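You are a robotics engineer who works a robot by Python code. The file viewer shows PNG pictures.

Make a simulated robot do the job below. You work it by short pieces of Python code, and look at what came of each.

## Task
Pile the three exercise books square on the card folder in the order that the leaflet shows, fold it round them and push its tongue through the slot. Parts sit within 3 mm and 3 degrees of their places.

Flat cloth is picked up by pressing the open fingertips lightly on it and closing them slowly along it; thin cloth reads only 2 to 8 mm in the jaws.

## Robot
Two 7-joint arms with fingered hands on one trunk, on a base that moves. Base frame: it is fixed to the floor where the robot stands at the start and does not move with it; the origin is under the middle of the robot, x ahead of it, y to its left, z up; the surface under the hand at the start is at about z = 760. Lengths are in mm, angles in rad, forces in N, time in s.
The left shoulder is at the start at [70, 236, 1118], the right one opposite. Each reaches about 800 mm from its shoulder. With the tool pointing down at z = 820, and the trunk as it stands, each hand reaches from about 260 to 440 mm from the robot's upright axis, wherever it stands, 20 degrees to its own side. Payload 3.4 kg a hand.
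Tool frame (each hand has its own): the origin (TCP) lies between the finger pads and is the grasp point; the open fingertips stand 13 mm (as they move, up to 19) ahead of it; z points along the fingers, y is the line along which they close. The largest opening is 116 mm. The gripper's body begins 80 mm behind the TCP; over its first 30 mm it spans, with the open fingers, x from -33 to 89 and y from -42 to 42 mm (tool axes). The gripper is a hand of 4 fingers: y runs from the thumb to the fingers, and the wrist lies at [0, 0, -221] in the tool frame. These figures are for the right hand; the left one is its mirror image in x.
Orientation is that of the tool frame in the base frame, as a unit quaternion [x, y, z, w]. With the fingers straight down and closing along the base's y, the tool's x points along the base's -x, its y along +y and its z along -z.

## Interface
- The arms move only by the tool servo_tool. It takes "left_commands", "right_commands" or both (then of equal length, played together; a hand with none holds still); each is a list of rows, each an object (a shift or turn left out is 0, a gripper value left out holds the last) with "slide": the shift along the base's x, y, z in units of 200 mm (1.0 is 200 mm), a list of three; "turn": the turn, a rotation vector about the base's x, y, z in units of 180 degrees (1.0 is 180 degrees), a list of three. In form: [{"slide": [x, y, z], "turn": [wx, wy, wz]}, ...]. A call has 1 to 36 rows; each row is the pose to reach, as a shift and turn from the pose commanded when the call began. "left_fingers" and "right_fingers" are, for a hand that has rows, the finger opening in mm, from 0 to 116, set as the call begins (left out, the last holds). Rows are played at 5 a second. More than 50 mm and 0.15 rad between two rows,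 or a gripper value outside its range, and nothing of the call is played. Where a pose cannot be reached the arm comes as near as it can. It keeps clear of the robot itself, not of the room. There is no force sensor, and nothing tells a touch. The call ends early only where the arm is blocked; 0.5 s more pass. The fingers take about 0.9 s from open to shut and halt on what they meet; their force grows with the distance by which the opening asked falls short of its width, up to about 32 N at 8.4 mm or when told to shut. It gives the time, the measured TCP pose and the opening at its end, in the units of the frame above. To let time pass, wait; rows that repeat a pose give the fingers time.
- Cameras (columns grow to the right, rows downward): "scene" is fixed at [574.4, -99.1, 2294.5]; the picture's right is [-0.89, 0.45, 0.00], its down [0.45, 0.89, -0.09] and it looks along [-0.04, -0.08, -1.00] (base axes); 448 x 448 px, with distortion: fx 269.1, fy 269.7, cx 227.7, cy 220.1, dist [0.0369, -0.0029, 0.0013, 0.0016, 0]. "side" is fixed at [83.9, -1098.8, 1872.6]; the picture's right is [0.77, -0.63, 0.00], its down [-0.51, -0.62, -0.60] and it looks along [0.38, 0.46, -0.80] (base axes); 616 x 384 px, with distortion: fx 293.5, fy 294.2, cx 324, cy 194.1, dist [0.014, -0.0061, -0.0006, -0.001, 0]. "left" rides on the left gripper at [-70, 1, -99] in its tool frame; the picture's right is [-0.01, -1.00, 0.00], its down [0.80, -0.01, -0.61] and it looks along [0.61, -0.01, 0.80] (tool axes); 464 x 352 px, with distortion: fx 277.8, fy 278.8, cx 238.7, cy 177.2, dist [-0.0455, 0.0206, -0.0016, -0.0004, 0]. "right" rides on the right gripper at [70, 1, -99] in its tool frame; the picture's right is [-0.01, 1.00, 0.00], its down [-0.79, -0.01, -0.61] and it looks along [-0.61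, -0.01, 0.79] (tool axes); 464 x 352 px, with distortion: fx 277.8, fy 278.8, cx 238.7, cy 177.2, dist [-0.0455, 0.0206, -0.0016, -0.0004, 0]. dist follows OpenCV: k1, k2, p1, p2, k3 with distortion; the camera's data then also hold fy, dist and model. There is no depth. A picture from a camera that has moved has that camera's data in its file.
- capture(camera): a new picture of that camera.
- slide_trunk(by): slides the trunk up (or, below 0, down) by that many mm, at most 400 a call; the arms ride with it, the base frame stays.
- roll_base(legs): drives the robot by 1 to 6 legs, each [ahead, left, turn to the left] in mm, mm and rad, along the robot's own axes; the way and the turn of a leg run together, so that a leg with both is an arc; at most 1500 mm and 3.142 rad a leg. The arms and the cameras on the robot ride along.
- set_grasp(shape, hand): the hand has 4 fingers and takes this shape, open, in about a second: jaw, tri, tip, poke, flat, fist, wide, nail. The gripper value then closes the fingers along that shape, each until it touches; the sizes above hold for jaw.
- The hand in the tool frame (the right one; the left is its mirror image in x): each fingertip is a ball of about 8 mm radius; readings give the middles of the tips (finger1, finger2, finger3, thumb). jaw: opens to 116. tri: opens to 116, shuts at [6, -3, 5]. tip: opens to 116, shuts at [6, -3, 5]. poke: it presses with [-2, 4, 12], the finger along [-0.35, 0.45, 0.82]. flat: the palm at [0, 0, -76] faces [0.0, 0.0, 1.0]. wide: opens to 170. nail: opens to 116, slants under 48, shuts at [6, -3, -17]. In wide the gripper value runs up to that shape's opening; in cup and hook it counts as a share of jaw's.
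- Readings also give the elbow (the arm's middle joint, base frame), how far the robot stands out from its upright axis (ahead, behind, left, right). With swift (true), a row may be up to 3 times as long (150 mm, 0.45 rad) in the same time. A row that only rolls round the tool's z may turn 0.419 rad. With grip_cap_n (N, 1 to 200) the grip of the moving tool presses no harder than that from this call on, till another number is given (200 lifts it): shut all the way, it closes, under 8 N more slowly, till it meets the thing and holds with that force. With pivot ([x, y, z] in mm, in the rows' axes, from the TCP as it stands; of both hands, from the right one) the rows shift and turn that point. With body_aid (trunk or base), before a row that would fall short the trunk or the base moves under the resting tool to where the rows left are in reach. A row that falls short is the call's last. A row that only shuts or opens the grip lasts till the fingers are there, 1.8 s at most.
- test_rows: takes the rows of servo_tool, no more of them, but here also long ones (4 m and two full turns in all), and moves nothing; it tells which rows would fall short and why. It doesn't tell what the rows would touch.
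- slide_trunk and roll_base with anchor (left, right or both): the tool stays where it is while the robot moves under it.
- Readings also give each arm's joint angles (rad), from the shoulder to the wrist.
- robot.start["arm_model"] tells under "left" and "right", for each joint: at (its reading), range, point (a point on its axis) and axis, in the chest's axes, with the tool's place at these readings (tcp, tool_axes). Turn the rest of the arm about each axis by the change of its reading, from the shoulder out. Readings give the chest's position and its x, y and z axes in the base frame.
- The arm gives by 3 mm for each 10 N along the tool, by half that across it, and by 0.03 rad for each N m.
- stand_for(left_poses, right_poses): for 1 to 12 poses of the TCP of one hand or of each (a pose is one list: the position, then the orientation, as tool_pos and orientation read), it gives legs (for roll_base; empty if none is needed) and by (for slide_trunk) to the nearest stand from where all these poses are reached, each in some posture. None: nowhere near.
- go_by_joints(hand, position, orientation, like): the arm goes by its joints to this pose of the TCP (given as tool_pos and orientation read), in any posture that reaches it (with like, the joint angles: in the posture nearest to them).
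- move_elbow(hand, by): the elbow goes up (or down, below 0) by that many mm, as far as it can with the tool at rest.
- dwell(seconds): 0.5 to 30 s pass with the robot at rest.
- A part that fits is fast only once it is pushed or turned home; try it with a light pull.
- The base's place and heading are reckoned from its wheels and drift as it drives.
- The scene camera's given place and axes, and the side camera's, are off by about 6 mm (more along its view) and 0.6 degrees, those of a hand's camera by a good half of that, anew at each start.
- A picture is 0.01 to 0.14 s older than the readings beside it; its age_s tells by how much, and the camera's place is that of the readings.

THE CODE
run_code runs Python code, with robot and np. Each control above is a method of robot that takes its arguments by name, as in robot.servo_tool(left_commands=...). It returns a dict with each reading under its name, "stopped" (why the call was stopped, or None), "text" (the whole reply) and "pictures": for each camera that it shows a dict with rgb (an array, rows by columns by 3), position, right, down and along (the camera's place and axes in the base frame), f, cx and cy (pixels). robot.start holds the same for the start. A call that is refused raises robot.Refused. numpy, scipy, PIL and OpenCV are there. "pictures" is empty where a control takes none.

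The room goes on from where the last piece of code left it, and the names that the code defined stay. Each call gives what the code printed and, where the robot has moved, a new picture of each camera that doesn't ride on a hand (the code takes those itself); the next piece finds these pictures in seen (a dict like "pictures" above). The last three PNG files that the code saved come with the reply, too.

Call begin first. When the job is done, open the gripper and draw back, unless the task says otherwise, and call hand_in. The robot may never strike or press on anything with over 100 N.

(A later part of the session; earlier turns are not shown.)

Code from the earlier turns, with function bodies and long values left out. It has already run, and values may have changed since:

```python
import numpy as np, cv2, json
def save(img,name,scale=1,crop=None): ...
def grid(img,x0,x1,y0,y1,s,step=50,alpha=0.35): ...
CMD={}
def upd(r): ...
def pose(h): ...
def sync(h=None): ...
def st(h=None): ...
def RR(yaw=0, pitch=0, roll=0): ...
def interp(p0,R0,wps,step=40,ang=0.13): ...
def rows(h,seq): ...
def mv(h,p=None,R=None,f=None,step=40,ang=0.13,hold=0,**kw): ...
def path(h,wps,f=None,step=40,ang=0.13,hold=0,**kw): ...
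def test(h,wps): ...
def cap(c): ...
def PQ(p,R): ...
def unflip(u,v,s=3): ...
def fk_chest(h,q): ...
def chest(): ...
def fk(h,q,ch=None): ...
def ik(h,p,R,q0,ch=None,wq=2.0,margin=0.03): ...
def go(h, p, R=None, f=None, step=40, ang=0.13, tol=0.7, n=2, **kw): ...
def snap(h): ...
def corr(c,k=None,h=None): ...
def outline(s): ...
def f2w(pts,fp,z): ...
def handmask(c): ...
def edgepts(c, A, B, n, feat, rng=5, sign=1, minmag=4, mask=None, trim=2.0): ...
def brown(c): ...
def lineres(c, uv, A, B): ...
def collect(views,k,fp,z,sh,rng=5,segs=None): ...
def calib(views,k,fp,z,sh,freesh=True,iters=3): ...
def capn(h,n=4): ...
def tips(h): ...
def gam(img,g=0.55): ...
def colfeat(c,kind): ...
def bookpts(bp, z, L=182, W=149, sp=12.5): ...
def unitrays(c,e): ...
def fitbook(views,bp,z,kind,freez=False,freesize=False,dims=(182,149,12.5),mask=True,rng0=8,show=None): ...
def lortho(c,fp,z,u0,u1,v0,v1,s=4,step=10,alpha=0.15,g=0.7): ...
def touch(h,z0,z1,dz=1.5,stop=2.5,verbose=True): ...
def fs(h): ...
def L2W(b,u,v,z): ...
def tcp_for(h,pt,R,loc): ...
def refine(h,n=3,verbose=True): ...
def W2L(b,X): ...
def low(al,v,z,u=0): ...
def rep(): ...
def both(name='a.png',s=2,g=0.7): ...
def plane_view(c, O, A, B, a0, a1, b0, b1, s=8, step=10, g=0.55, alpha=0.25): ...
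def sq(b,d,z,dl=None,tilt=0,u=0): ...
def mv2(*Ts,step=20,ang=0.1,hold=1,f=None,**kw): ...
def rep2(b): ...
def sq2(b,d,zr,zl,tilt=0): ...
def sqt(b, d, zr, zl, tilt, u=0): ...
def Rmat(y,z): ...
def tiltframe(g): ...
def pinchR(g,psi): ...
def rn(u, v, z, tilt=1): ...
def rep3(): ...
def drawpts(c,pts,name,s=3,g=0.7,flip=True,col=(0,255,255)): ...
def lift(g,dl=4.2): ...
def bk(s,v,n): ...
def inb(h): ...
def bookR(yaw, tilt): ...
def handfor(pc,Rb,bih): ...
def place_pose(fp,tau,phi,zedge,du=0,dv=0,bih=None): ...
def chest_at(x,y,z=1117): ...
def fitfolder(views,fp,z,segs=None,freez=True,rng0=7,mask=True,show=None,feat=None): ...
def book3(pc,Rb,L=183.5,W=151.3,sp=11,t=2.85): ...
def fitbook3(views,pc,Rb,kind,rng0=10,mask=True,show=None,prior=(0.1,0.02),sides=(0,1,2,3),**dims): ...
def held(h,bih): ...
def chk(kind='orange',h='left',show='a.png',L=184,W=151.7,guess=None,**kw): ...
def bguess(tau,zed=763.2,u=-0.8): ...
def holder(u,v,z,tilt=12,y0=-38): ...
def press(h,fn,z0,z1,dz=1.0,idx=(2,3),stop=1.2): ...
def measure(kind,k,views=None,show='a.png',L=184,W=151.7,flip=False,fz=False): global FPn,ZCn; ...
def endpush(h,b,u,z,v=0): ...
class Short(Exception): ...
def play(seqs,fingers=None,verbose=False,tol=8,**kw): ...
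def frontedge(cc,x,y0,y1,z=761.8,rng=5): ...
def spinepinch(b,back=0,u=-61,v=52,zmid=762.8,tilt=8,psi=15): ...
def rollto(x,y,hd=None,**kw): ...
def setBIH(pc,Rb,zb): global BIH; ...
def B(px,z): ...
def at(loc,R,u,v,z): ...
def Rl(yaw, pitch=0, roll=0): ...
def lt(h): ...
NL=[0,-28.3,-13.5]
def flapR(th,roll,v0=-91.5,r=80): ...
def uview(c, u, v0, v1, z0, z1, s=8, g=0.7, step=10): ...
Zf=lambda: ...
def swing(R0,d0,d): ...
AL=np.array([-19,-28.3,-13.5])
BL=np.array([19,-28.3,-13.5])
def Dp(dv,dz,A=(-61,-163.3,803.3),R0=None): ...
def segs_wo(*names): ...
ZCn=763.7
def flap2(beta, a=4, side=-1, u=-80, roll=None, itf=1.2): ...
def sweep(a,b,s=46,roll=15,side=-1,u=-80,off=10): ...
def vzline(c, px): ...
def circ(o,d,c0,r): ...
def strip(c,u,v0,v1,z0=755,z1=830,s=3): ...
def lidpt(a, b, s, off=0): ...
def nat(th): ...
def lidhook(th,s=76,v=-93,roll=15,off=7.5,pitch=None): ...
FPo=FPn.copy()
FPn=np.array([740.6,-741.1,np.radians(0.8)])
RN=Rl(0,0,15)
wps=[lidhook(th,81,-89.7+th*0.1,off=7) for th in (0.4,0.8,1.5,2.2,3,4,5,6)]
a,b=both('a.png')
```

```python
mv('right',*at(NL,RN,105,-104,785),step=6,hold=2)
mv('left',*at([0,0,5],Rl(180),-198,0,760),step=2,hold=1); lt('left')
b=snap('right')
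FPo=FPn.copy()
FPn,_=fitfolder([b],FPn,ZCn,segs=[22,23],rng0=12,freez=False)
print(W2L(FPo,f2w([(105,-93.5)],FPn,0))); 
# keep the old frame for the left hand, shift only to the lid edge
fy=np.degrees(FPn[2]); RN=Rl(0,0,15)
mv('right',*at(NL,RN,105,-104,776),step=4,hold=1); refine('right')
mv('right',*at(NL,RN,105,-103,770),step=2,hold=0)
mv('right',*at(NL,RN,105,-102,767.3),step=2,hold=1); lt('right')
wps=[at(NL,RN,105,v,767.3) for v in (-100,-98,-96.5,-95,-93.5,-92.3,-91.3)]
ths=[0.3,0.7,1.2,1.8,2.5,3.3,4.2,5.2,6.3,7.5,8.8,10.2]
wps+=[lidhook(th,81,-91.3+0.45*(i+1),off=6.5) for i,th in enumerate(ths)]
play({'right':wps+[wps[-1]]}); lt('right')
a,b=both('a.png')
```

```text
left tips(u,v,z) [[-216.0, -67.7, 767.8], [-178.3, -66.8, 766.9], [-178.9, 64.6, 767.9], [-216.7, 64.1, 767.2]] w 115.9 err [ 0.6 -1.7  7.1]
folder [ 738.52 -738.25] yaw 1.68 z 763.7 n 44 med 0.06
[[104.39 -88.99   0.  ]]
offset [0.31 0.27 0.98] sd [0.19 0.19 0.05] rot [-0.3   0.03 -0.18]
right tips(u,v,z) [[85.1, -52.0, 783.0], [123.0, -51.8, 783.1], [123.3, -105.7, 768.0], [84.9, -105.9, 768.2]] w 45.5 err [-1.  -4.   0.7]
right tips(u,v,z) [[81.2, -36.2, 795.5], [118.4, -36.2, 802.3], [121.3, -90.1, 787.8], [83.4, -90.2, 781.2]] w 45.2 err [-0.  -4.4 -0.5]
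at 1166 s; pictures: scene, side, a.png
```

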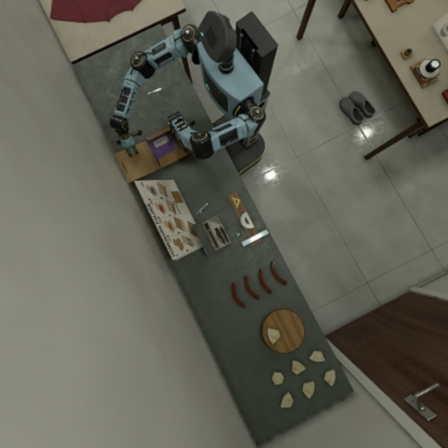

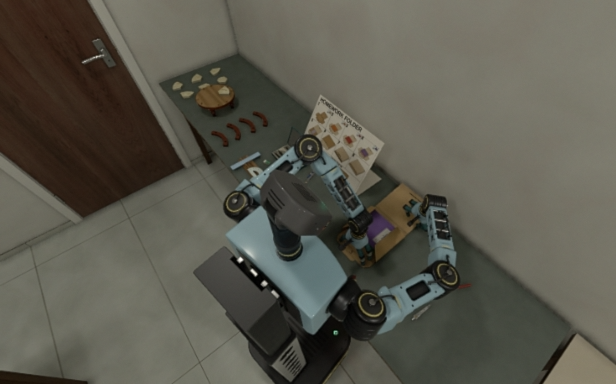

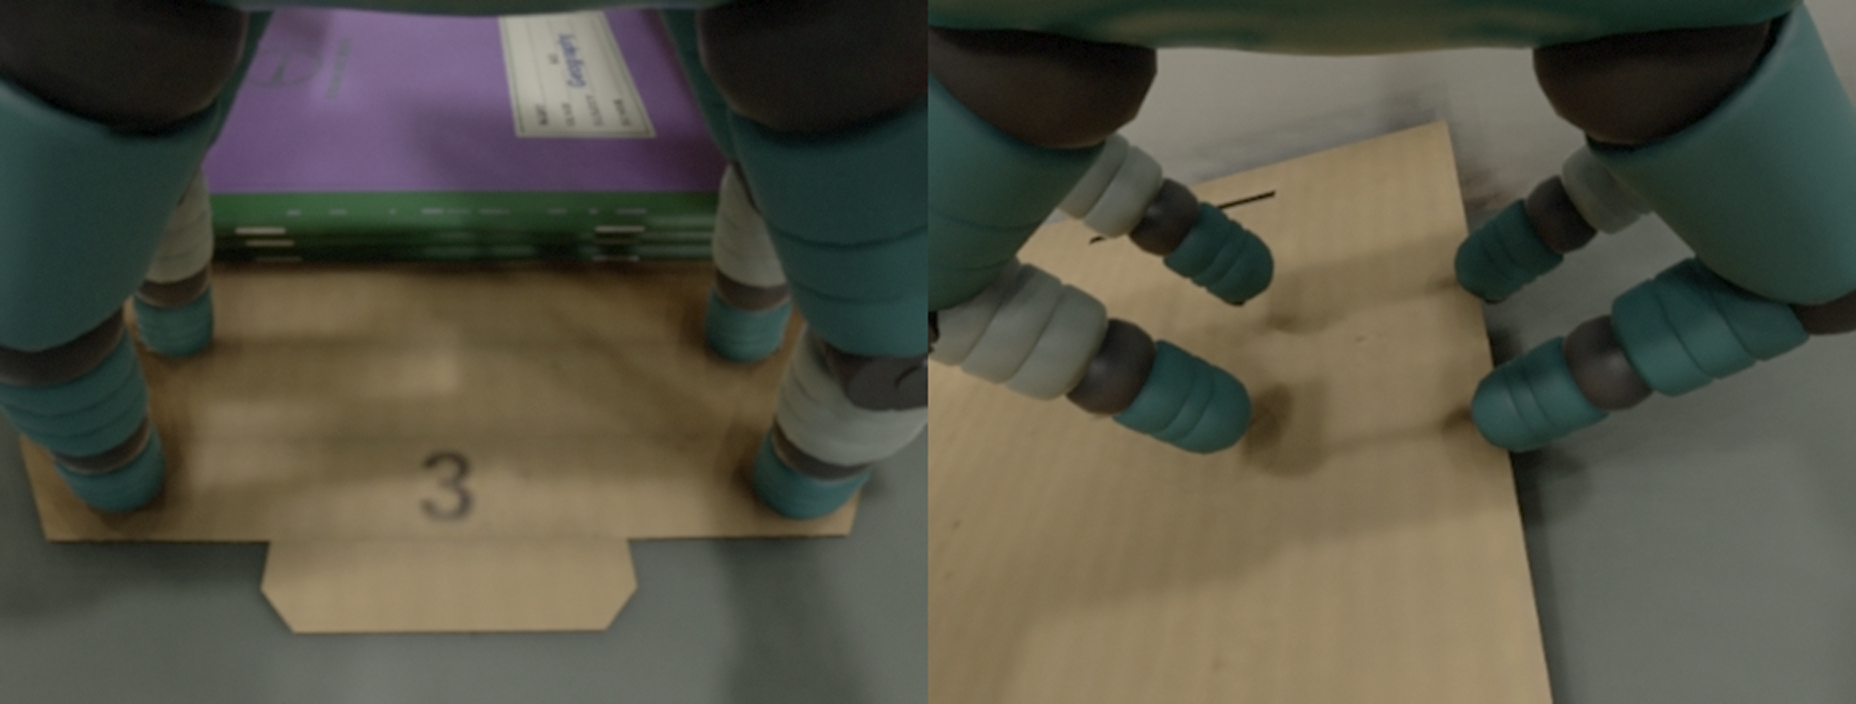

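```python
ths=np.arange(12,58.1,2)
wps=[lidhook(th,81,-85.2+0.3*i,off=6.5,pitch=th+min(2,0.3*i)) for i,th in enumerate(ths)]
r=robot.test_rows(right_commands=rows('right',wps)); print(r['text'])
if 'every row' in r['text']:
    play({'right':wps+[wps[-1]]},tol=10); lt('right')
a,b=both('a.png')
```

```text
every row is in reach
right fingertips at the last pose, as now bent (base frame): [[771.0, -763.0, 840.0], [790.0, -762.0, 872.0], [805.0, -816.0, 865.0], [786.0, -816.0, 832.0]]
right tips(u,v,z) [[33.2, -25.9, 839.5], [52.2, -25.9, 872.3], [65.2, -79.8, 864.9], [45.7, -79.8, 831.8]] w 46.6 err [ 0.  -1.7 -1.2]
at 1173 s; pictures: scene, side, a.png
```

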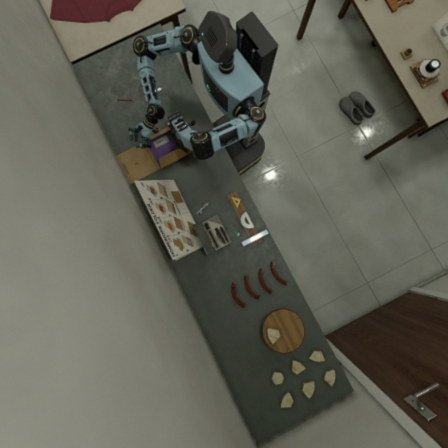

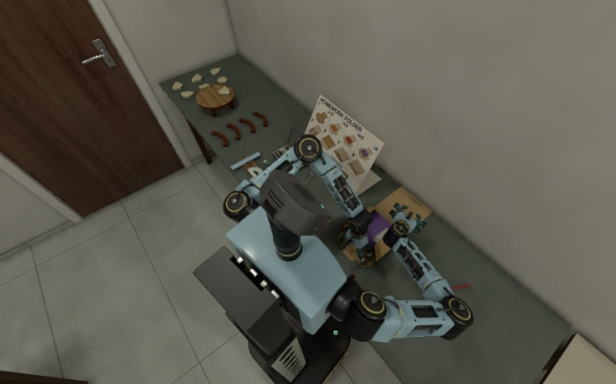

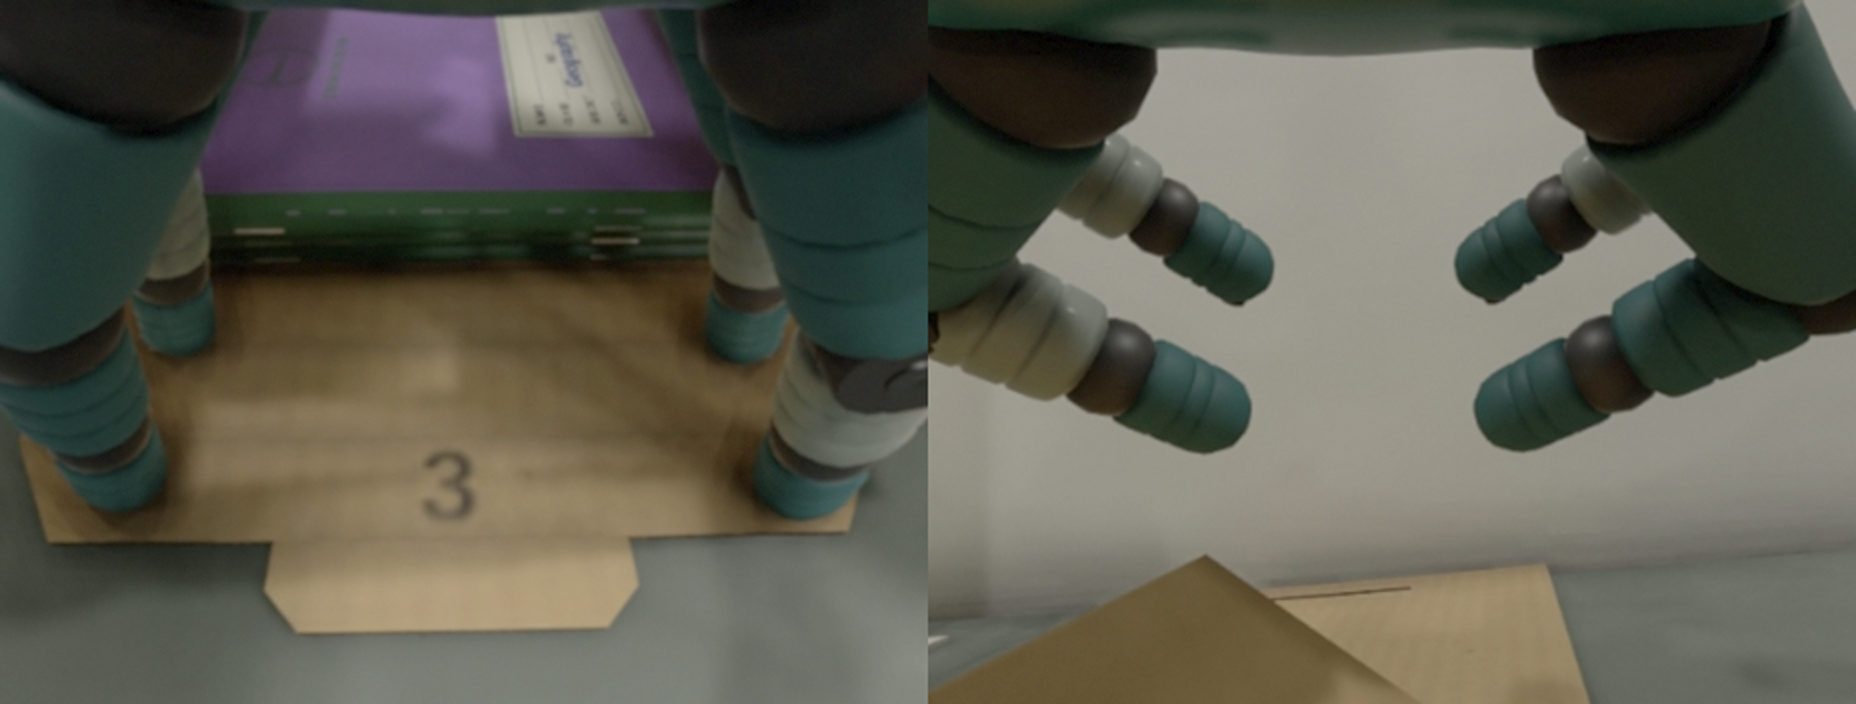

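```python
mv('right',*at(NL,Rl(0,30,15),70,-120,860),step=15,ang=0.1)
mv('right',*at(NL,Rl(40,10,15),70,-150,830),f=116,step=15,ang=0.1,hold=3)
b=snap('right'); save(gam(b['rgb'][::-1,::-1],0.7),'b.png',3)
FPo=FPn.copy()
a=snap('left')
fp,_=fitfolder([a],FPn,ZCn,segs=segs_wo('R','L','lid'),rng0=14,freez=False)
fp2_,z_=fitfolder([b],FPn,ZCn,segs=[22,23],rng0=25,freez=False,show='a.png')
print(W2L(FPo,f2w([(105,-93.5)],fp,0)),W2L(FPo,f2w([(105,-93.5)],fp2_,0)))
```

```text
folder [ 739.08 -733.78] yaw 2.78 z 763.7 n 39 med 0.18
folder [ 737.28 -733.61] yaw 3.18 z 763.7 n 65 med 0.06
[[107.47 -87.02   0.  ]] [[106.31 -86.05   0.  ]]
at 1177 s; pictures: scene, side, b.png, a.png
```

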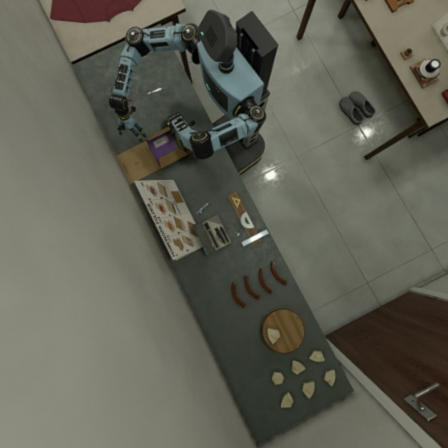

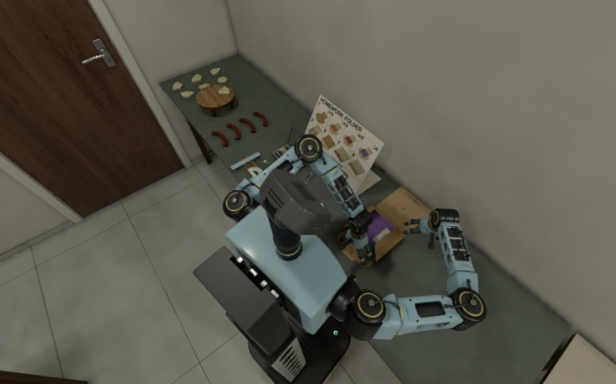

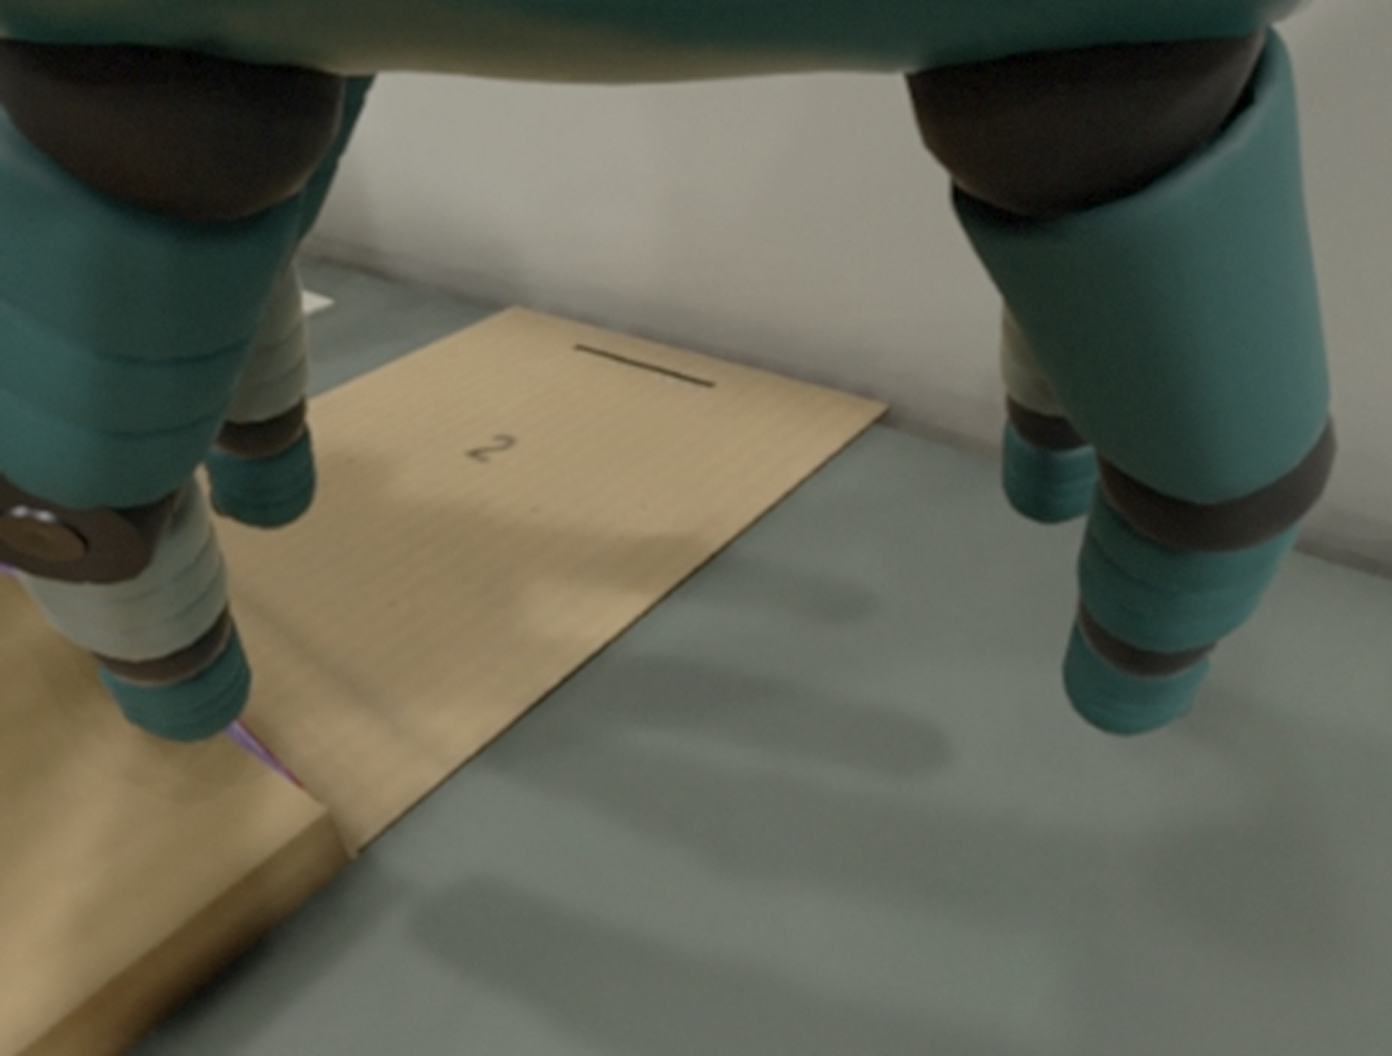

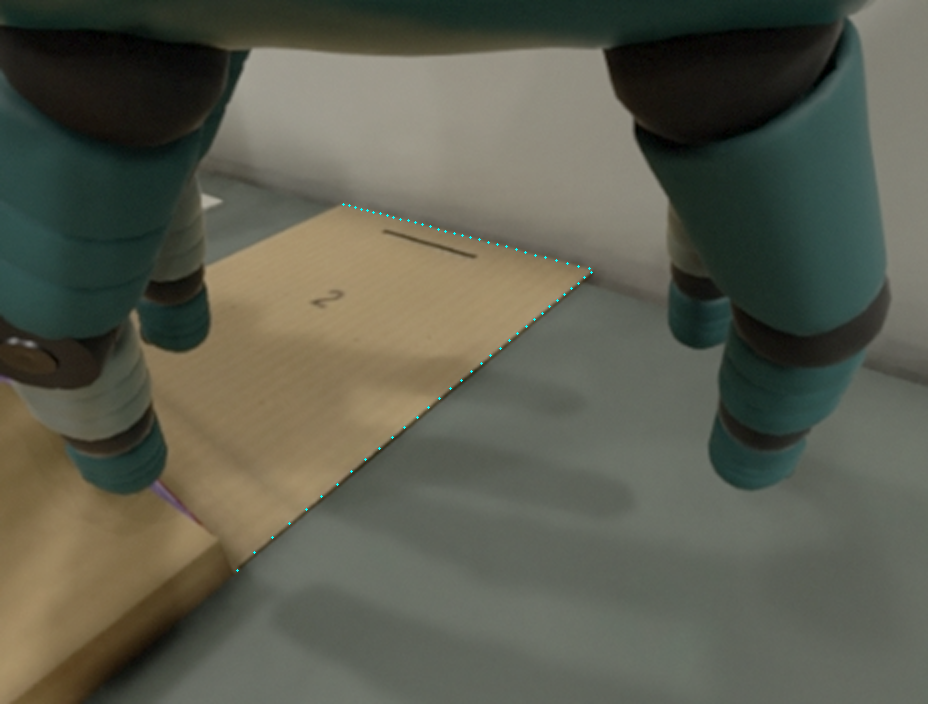

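```python
FPn=np.array([738.0,-733.7,np.radians(3.0)]); fy=np.degrees(FPn[2]); RN=Rl(0,0,15)
p,R=CMD['left']; mv('left',p+[0,0,16],R,step=3); mv('left',p+[-6,0,42],R,step=10)
mv('right',*at(BL,RN,45,-104,830),f=47,step=15,hold=4)
mv('right',*at(BL,RN,40,-102,795),step=12,hold=1)
mv('right',*at(BL,RN,16,-100.5,777),step=6,hold=2); lt('right')
mv('right',*at(BL,RN,9,-100.5,777),step=2,hold=1)
mv('right',*at(BL,RN,-4,-100.5,777),step=1.5,hold=2); lt('right')
mv('right',*at(BL,RN,20,-101,780),step=4)
mv('right',*at(BL,RN,30,-110,840),step=20)
mv('right',*at([0,0,0],Rl(10,0),20,-130,880),f=116,step=25,hold=3)
a,b=snap('left'),snap('right')
FPo=FPn.copy()
for c in (a,b): fitfolder([c],FPn,ZCn,segs=segs_wo('R','L'),rng0=14,freez=False)
FPn,_=fitfolder([a,b],FPn,ZCn,segs=segs_wo('R','L'),rng0=14,freez=False,show='a.png')
print(W2L(FPo,[[FPn[0],FPn[1],0]])); fy=np.degrees(FPn[2]); RN=Rl(0,0,15)
```

```text
right tips(u,v,z) [[15.9, -45.6, 790.8], [54.6, -45.5, 790.9], [54.5, -99.9, 777.3], [15.7, -100.7, 776.7]] w 48.0 err [-0.2  0.1 -0.3]
right tips(u,v,z) [[-4.9, -48.0, 789.8], [33.8, -47.9, 789.8], [33.7, -102.3, 776.1], [-5.1, -103.1, 775.5]] w 47.2 err [-0.9 -2.3 -1.4]
folder [ 732.76 -734.44] yaw 0.39 z 763.7 n 49 med 0.39
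folder [ 733.04 -733.62] yaw 0.91 z 763.7 n 60 med 0.06
folder [ 732.78 -733.3 ] yaw 0.69 z 763.7 n 108 med 0.19
[[-5.19  0.67  0.  ]]
at 1194 s; pictures: scene, side, a.png
```

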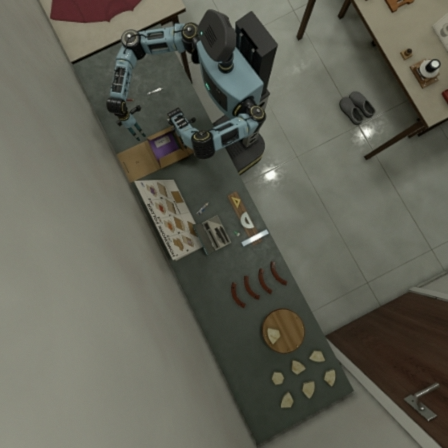

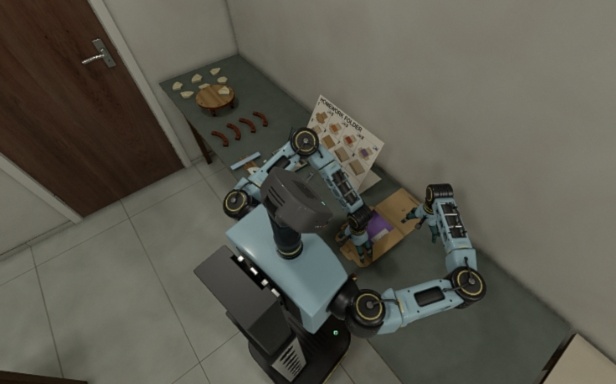

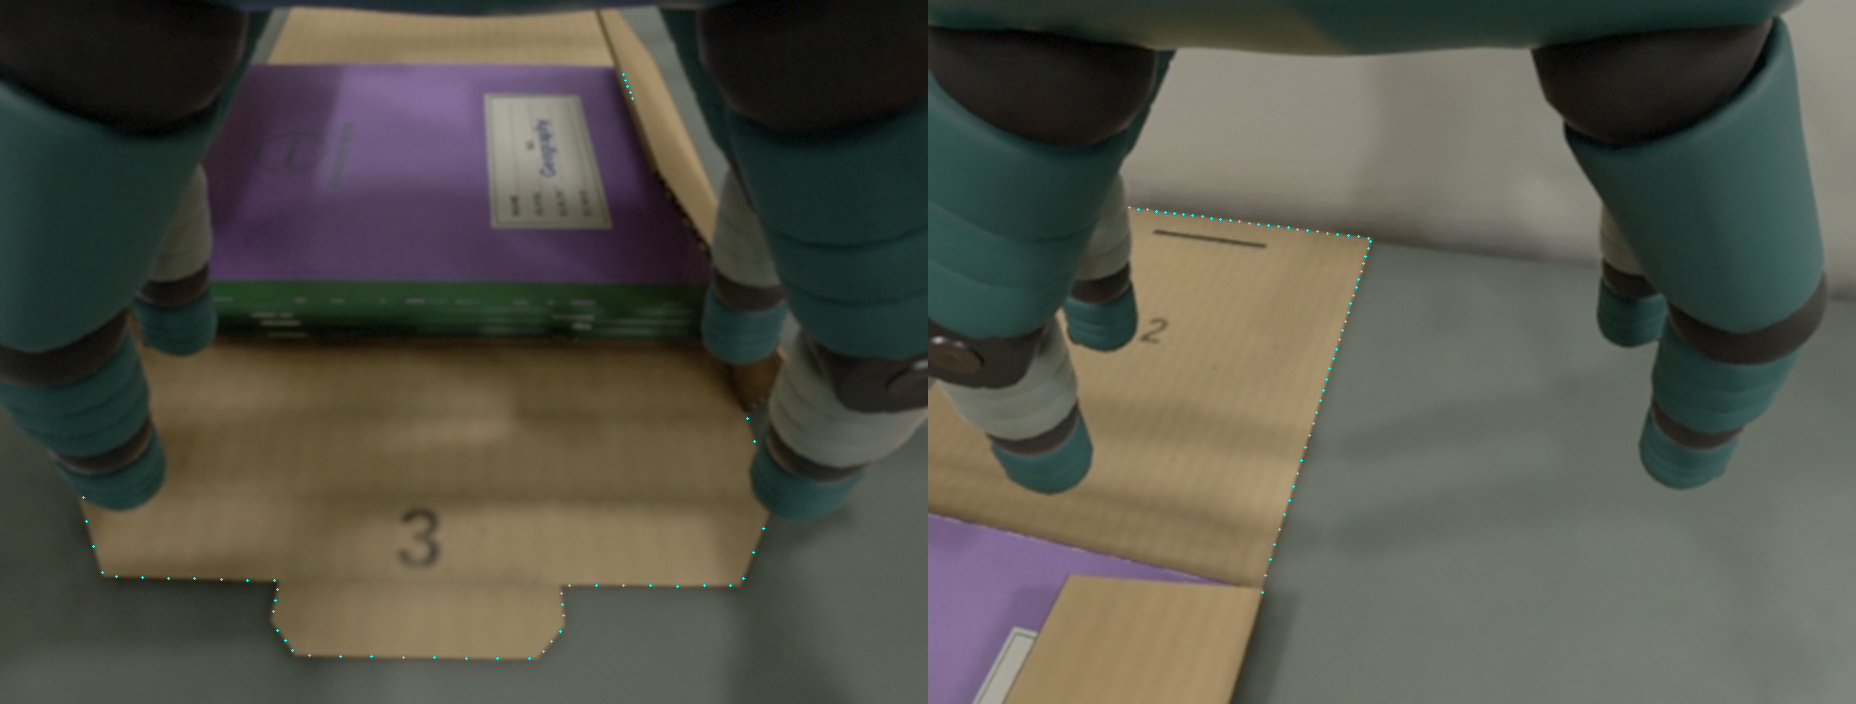

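```python
FPn=np.array([733.0,-733.6,np.radians(0.88)]); fy=np.degrees(FPn[2])
def AB(vA,zA,dv,zB,roll=15,uA=135):
    dz=zB-zA
    R=swing(Rl(0,0,roll),(-1,0,0),(-np.sqrt(38**2-dv**2-dz**2),dv,dz)); return at(AL,R,uA,vA,zA)
mv('left',*at([0,0,5],Rl(180),-198,0,778),step=10,hold=1); refine('left')
for z in (770,765,761):
    mv('left',*at([0,0,5],Rl(180),-198,0,z),step=3,hold=1)
lt('left')
test('right',[AB(-105,830,-5,830),AB(-102,767.3,-5,767.3),AB(-88,786,-7,768.8),AB(-94,786,11,768.8,27)])
mv('right',*AB(-107,840,-5,840),f=47,step=20,hold=3)
mv('right',*AB(-106,778,-5,778),step=12,hold=1); refine('right')
mv('right',*AB(-104,770,-5,770),step=2,hold=1); lt('right')
mv('right',*AB(-102,767.5,-5,767.5),step=2,hold=2); lt('right')
a,b=both('a.png')
```

```text
offset [ 1.31 -0.83  0.63] sd [0.05 0.05 0.24] rot [ 0.   -0.11 -0.19]
left tips(u,v,z) [[-217.0, -67.3, 769.3], [-179.5, -65.6, 768.5], [-181.5, 66.6, 770.5], [-218.6, 66.8, 768.7]] w 116.0 err [-1.3 -0.1  7.6]
every row is in reach
right fingertips at the last pose, as now bent (base frame): [[850.0, -726.0, 798.0], [882.0, -737.0, 815.0], [876.0, -854.0, 754.0], [845.0, -843.0, 737.0]]
offset [-1.33 -0.79 -2.05] sd [0.26 0.   0.12] rot [ 0.19  0.26 -0.04]
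right tips(u,v,z) [[91.6, -55.7, 784.5], [129.1, -49.9, 783.8], [137.0, -103.7, 770.2], [99.5, -109.5, 770.5]] w 47.3 err [ 1.7  0.1 -0.1]
right tips(u,v,z) [[91.4, -53.3, 783.3], [129.0, -47.5, 782.6], [136.9, -101.3, 769.0], [99.3, -107.1, 769.3]] w 47.3 err [1.6 0.5 1.2]
at 1208 s; pictures: scene, side, a.png
```

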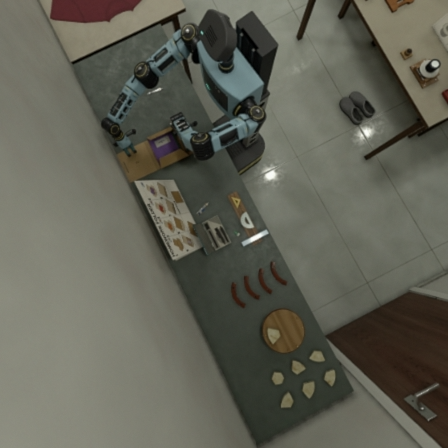

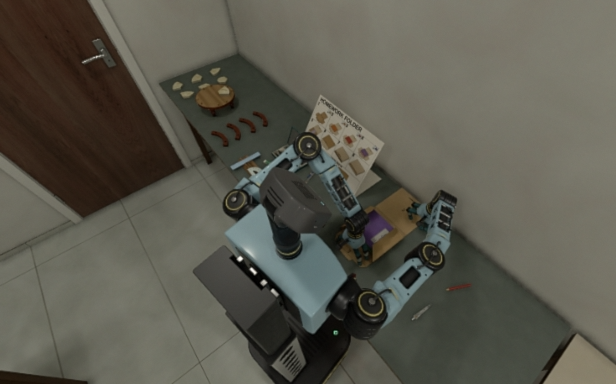

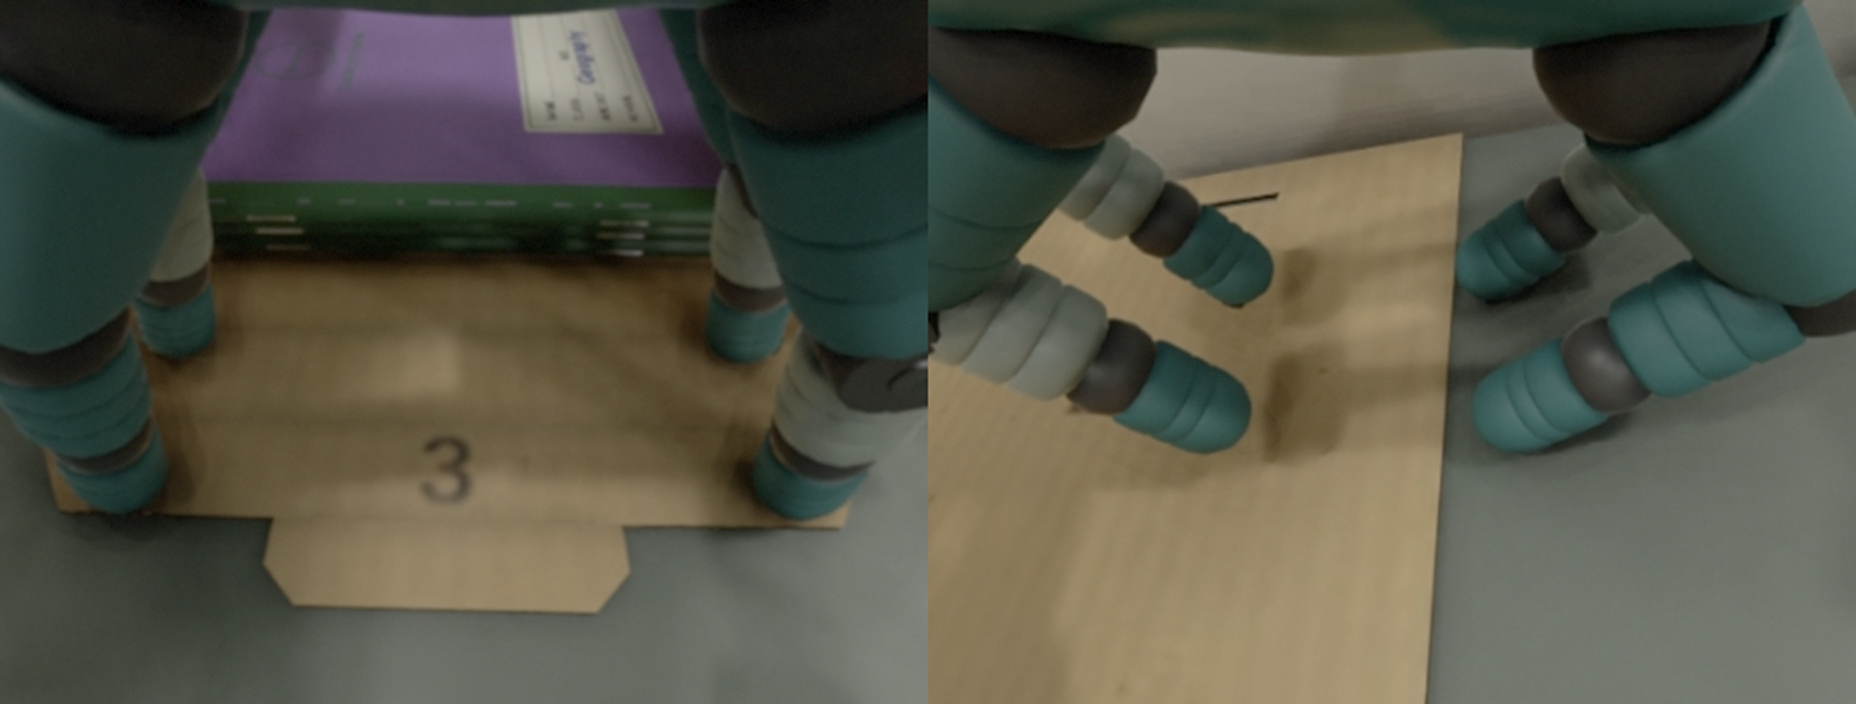

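```python
wps=[AB(v,767.5,-5.3,767.5) for v in (-100,-98,-96.5,-95.2,-94,-93)]
hs=[0.3,1,1.8,2.8,4,5.5,7.2,9,11,13,15,17]
for i,h in enumerate(hs):
    wps.append(AB(-93+0.42*(i+1),768.3+h,-5.3-min(2.4,0.4*i),768.6))
vA=-93+0.42*12
for vB,va,h,ro in [(-94.3,0.3,18,16),(-93,0.4,18.5,18),(-91.5,0.2,19,21),(-90,-0.6,19,24),(-88,-2,19,26),(-86,-4,19,27),(-84,-6,18.5,27),(-82,-7.5,18,27)]:
    wps.append(AB(vA+va,768.3+h,vB-(vA+va),768.4,ro))
print(len(wps))
play({'right':wps+[wps[-1]]}); lt('right')
a,b=both('a.png')
```

```text
26
right tips(u,v,z) [[108.2, -36.6, 795.1], [139.6, -49.3, 812.5], [133.7, -98.6, 786.6], [102.6, -85.9, 768.9]] w 46.9 err [-1.4 -3.2 -0.1]
at 1214 s; pictures: scene, side, a.png
```

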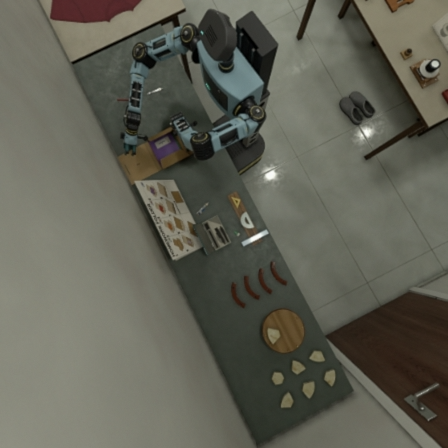

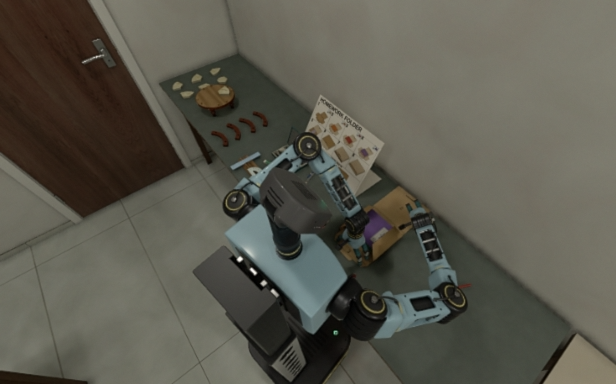

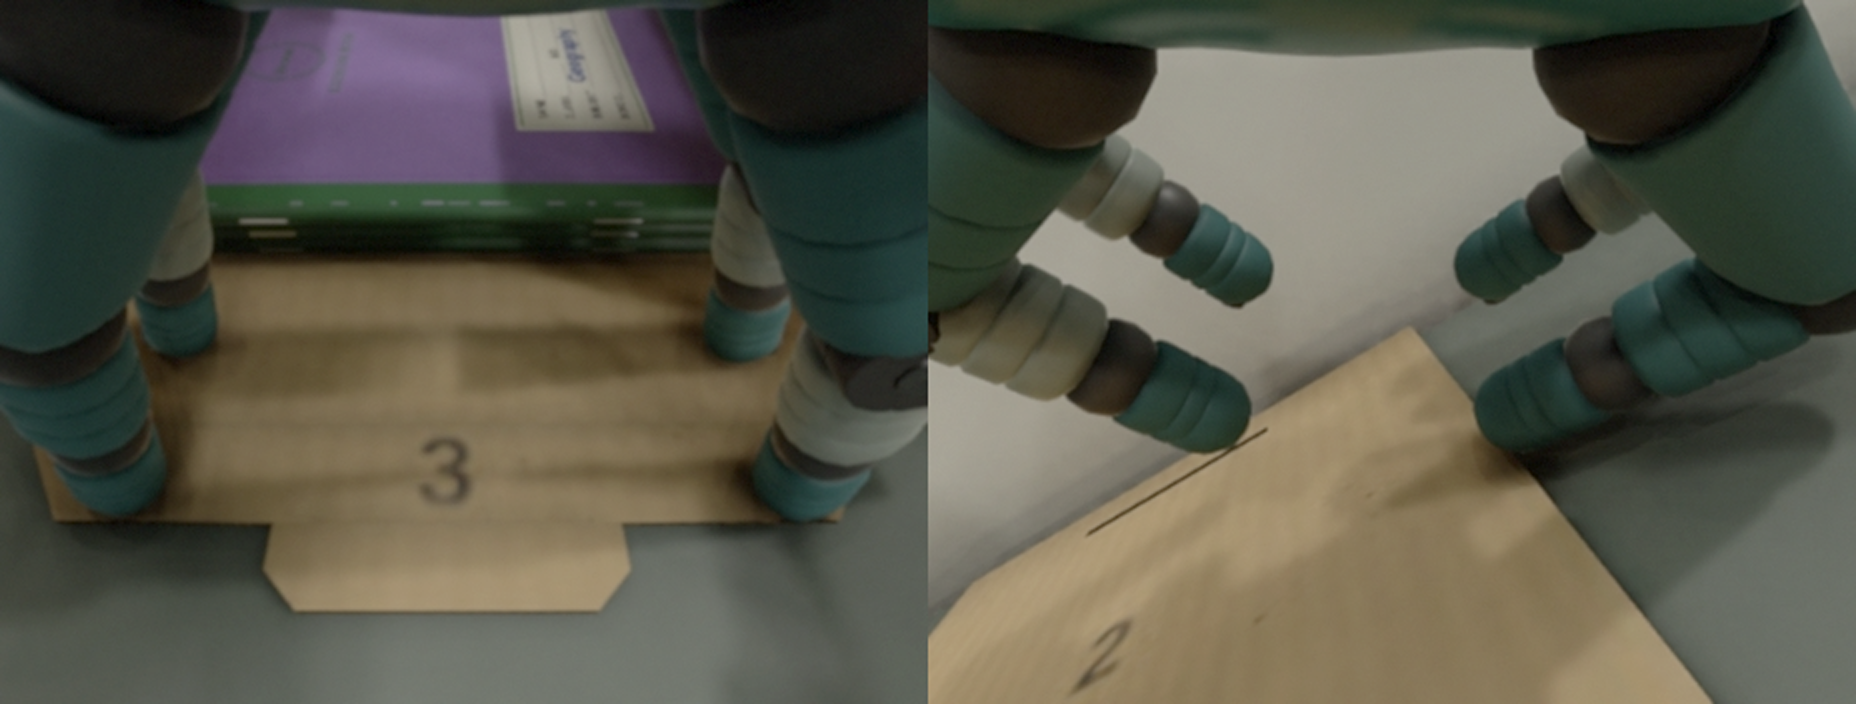

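```python
p,R=CMD['right']; mv('right',p+[0,-14,3],R,step=4); mv('right',p+[0,-25,50],R,step=15)
p,R=CMD['left']; mv('left',p+[0,0,16],R,step=3); mv('left',p+[-10,0,100],R,step=20)
mv('right',*at([0,0,0],Rl(20,0),0,-150,880),f=116,step=25,ang=0.12,hold=3)
mv('left',*at([0,0,0],Rl(180,8),-215,0,870),hold=1)
a,b=snap('left'),snap('right')
FPo=FPn.copy()
for c in (a,b): fitfolder([c],FPn,ZCn,segs=segs_wo('R','L'),rng0=20,freez=False)
FPn,_=fitfolder([a,b],FPn,ZCn,segs=segs_wo('R','L'),rng0=20,freez=False,show='b.png')
print(W2L(FPo,[[FPn[0],FPn[1],0]])); fy=np.degrees(FPn[2]); RN=Rl(0,0,15)
save(np.hstack([uview(a,-146.2,-110,110,755,845,s=4),]),'a.png')
```

```text
folder [ 733.5  -726.11] yaw 2.57 z 763.7 n 139 med 0.38
folder [ 733.61 -724.53] yaw 3.18 z 763.7 n 60 med 0.05
folder [ 733.47 -724.83] yaw 2.92 z 763.7 n 197 med 0.53
[[0.61 8.77 0.  ]]
at 1225 s; pictures: scene, side, b.png, a.png
```

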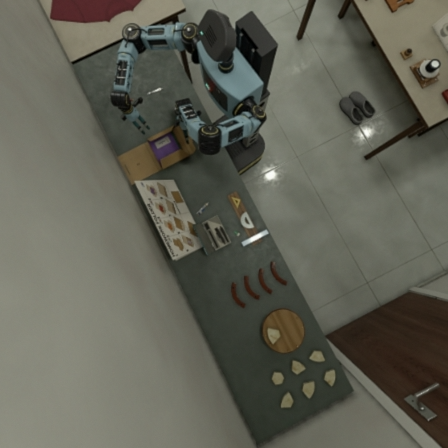

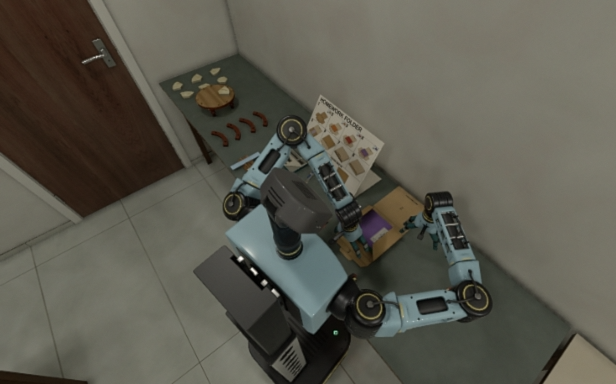

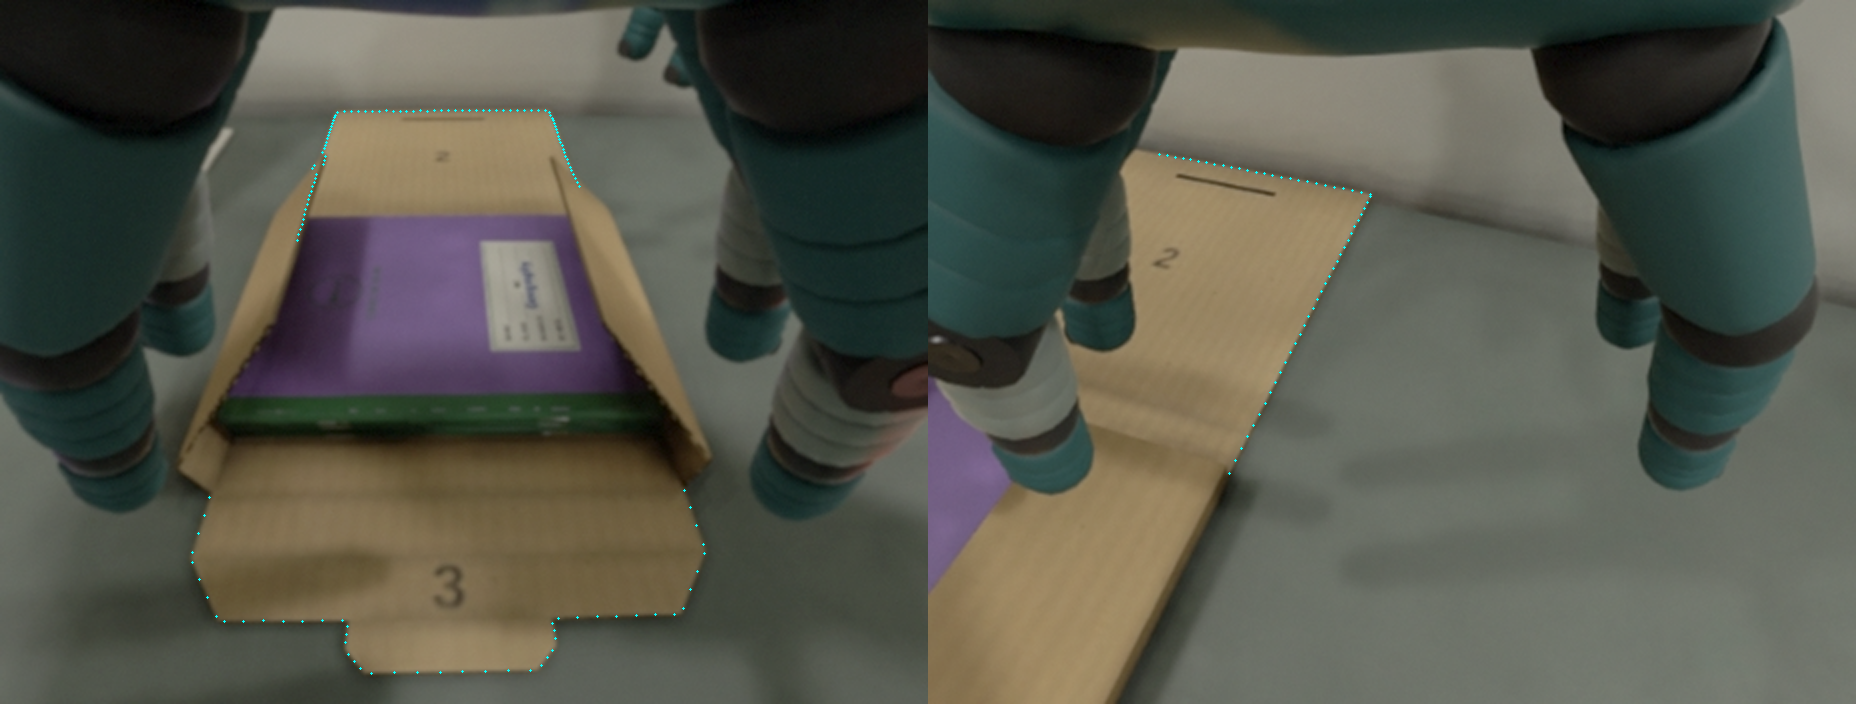

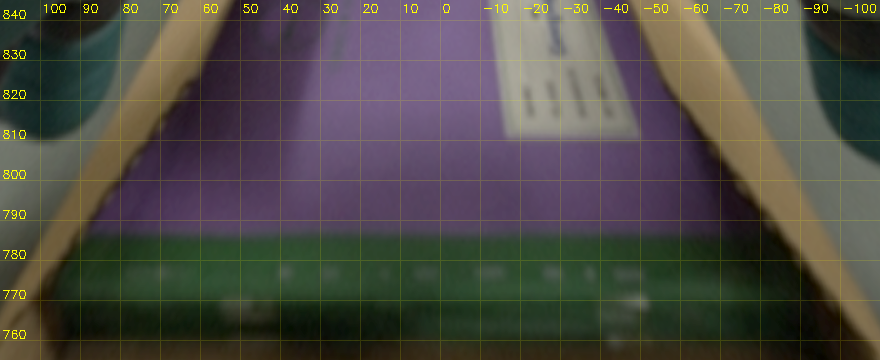

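```python
upd(robot.set_grasp(shape='jaw',hand='left')); sync('left')
JP=[0,0,5]
def pinchR(v,z,roll,back=0,u=-80):
    R=Rl(180,0,-roll); p,_=at(JP,R,u,v,z); return p-back*R.apply([0,0,1]),R
test('left',[pinchR(-67,814.3,43,75),pinchR(-67,814.3,43),pinchR(-78,838,28)])
mv('left',*at(JP,Rl(180,0,-15),-140,0,890),f=30,step=20,hold=0)
mv('left',*pinchR(-67,814.3,43,70),step=20,ang=0.1,hold=1)
mv('left',*pinchR(-67,814.3,43,30),step=10,hold=1); refine('left'); lt('left')
R25=Rl(0,0,25)
mv('right',*at(NL,R25,125,-112,830),f=47,step=20,hold=3)
mv('right',*at(NL,R25,125,-110,777),step=12,hold=1); refine('right')
mv('right',*at(NL,R25,125,-108,768.5),step=3,hold=2); lt('right')
a,b=both('a.png')
```

```text
every row is in reach
left fingertips at the last pose, as now bent (base frame): [[640.0, -865.0, 868.0], [678.0, -864.0, 869.0], [673.0, -748.0, 806.0], [635.0, -750.0, 806.0]]
offset [-1.57  0.04 -0.86] sd [0.   0.05 0.25] rot [ 0.18  0.22 -0.17]
left tips(u,v,z) [[-100.3, -63.2, 851.1], [-62.3, -63.1, 851.6], [-62.7, -29.0, 819.8], [-99.9, -27.9, 820.1]] w 30.3 err [ 0.  -0.1  0.1]
offset [-0.25 -0.76  1.41] sd [0.05 0.05 0.24] rot [-0.04 -0.09  0.12]
right tips(u,v,z) [[107.7, -57.8, 794.0], [145.7, -57.4, 793.8], [146.2, -107.9, 769.8], [107.6, -109.0, 769.5]] w 46.7 err [ 1.5 -0.2  0.8]
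at 1240 s; pictures: scene, side, a.png
```

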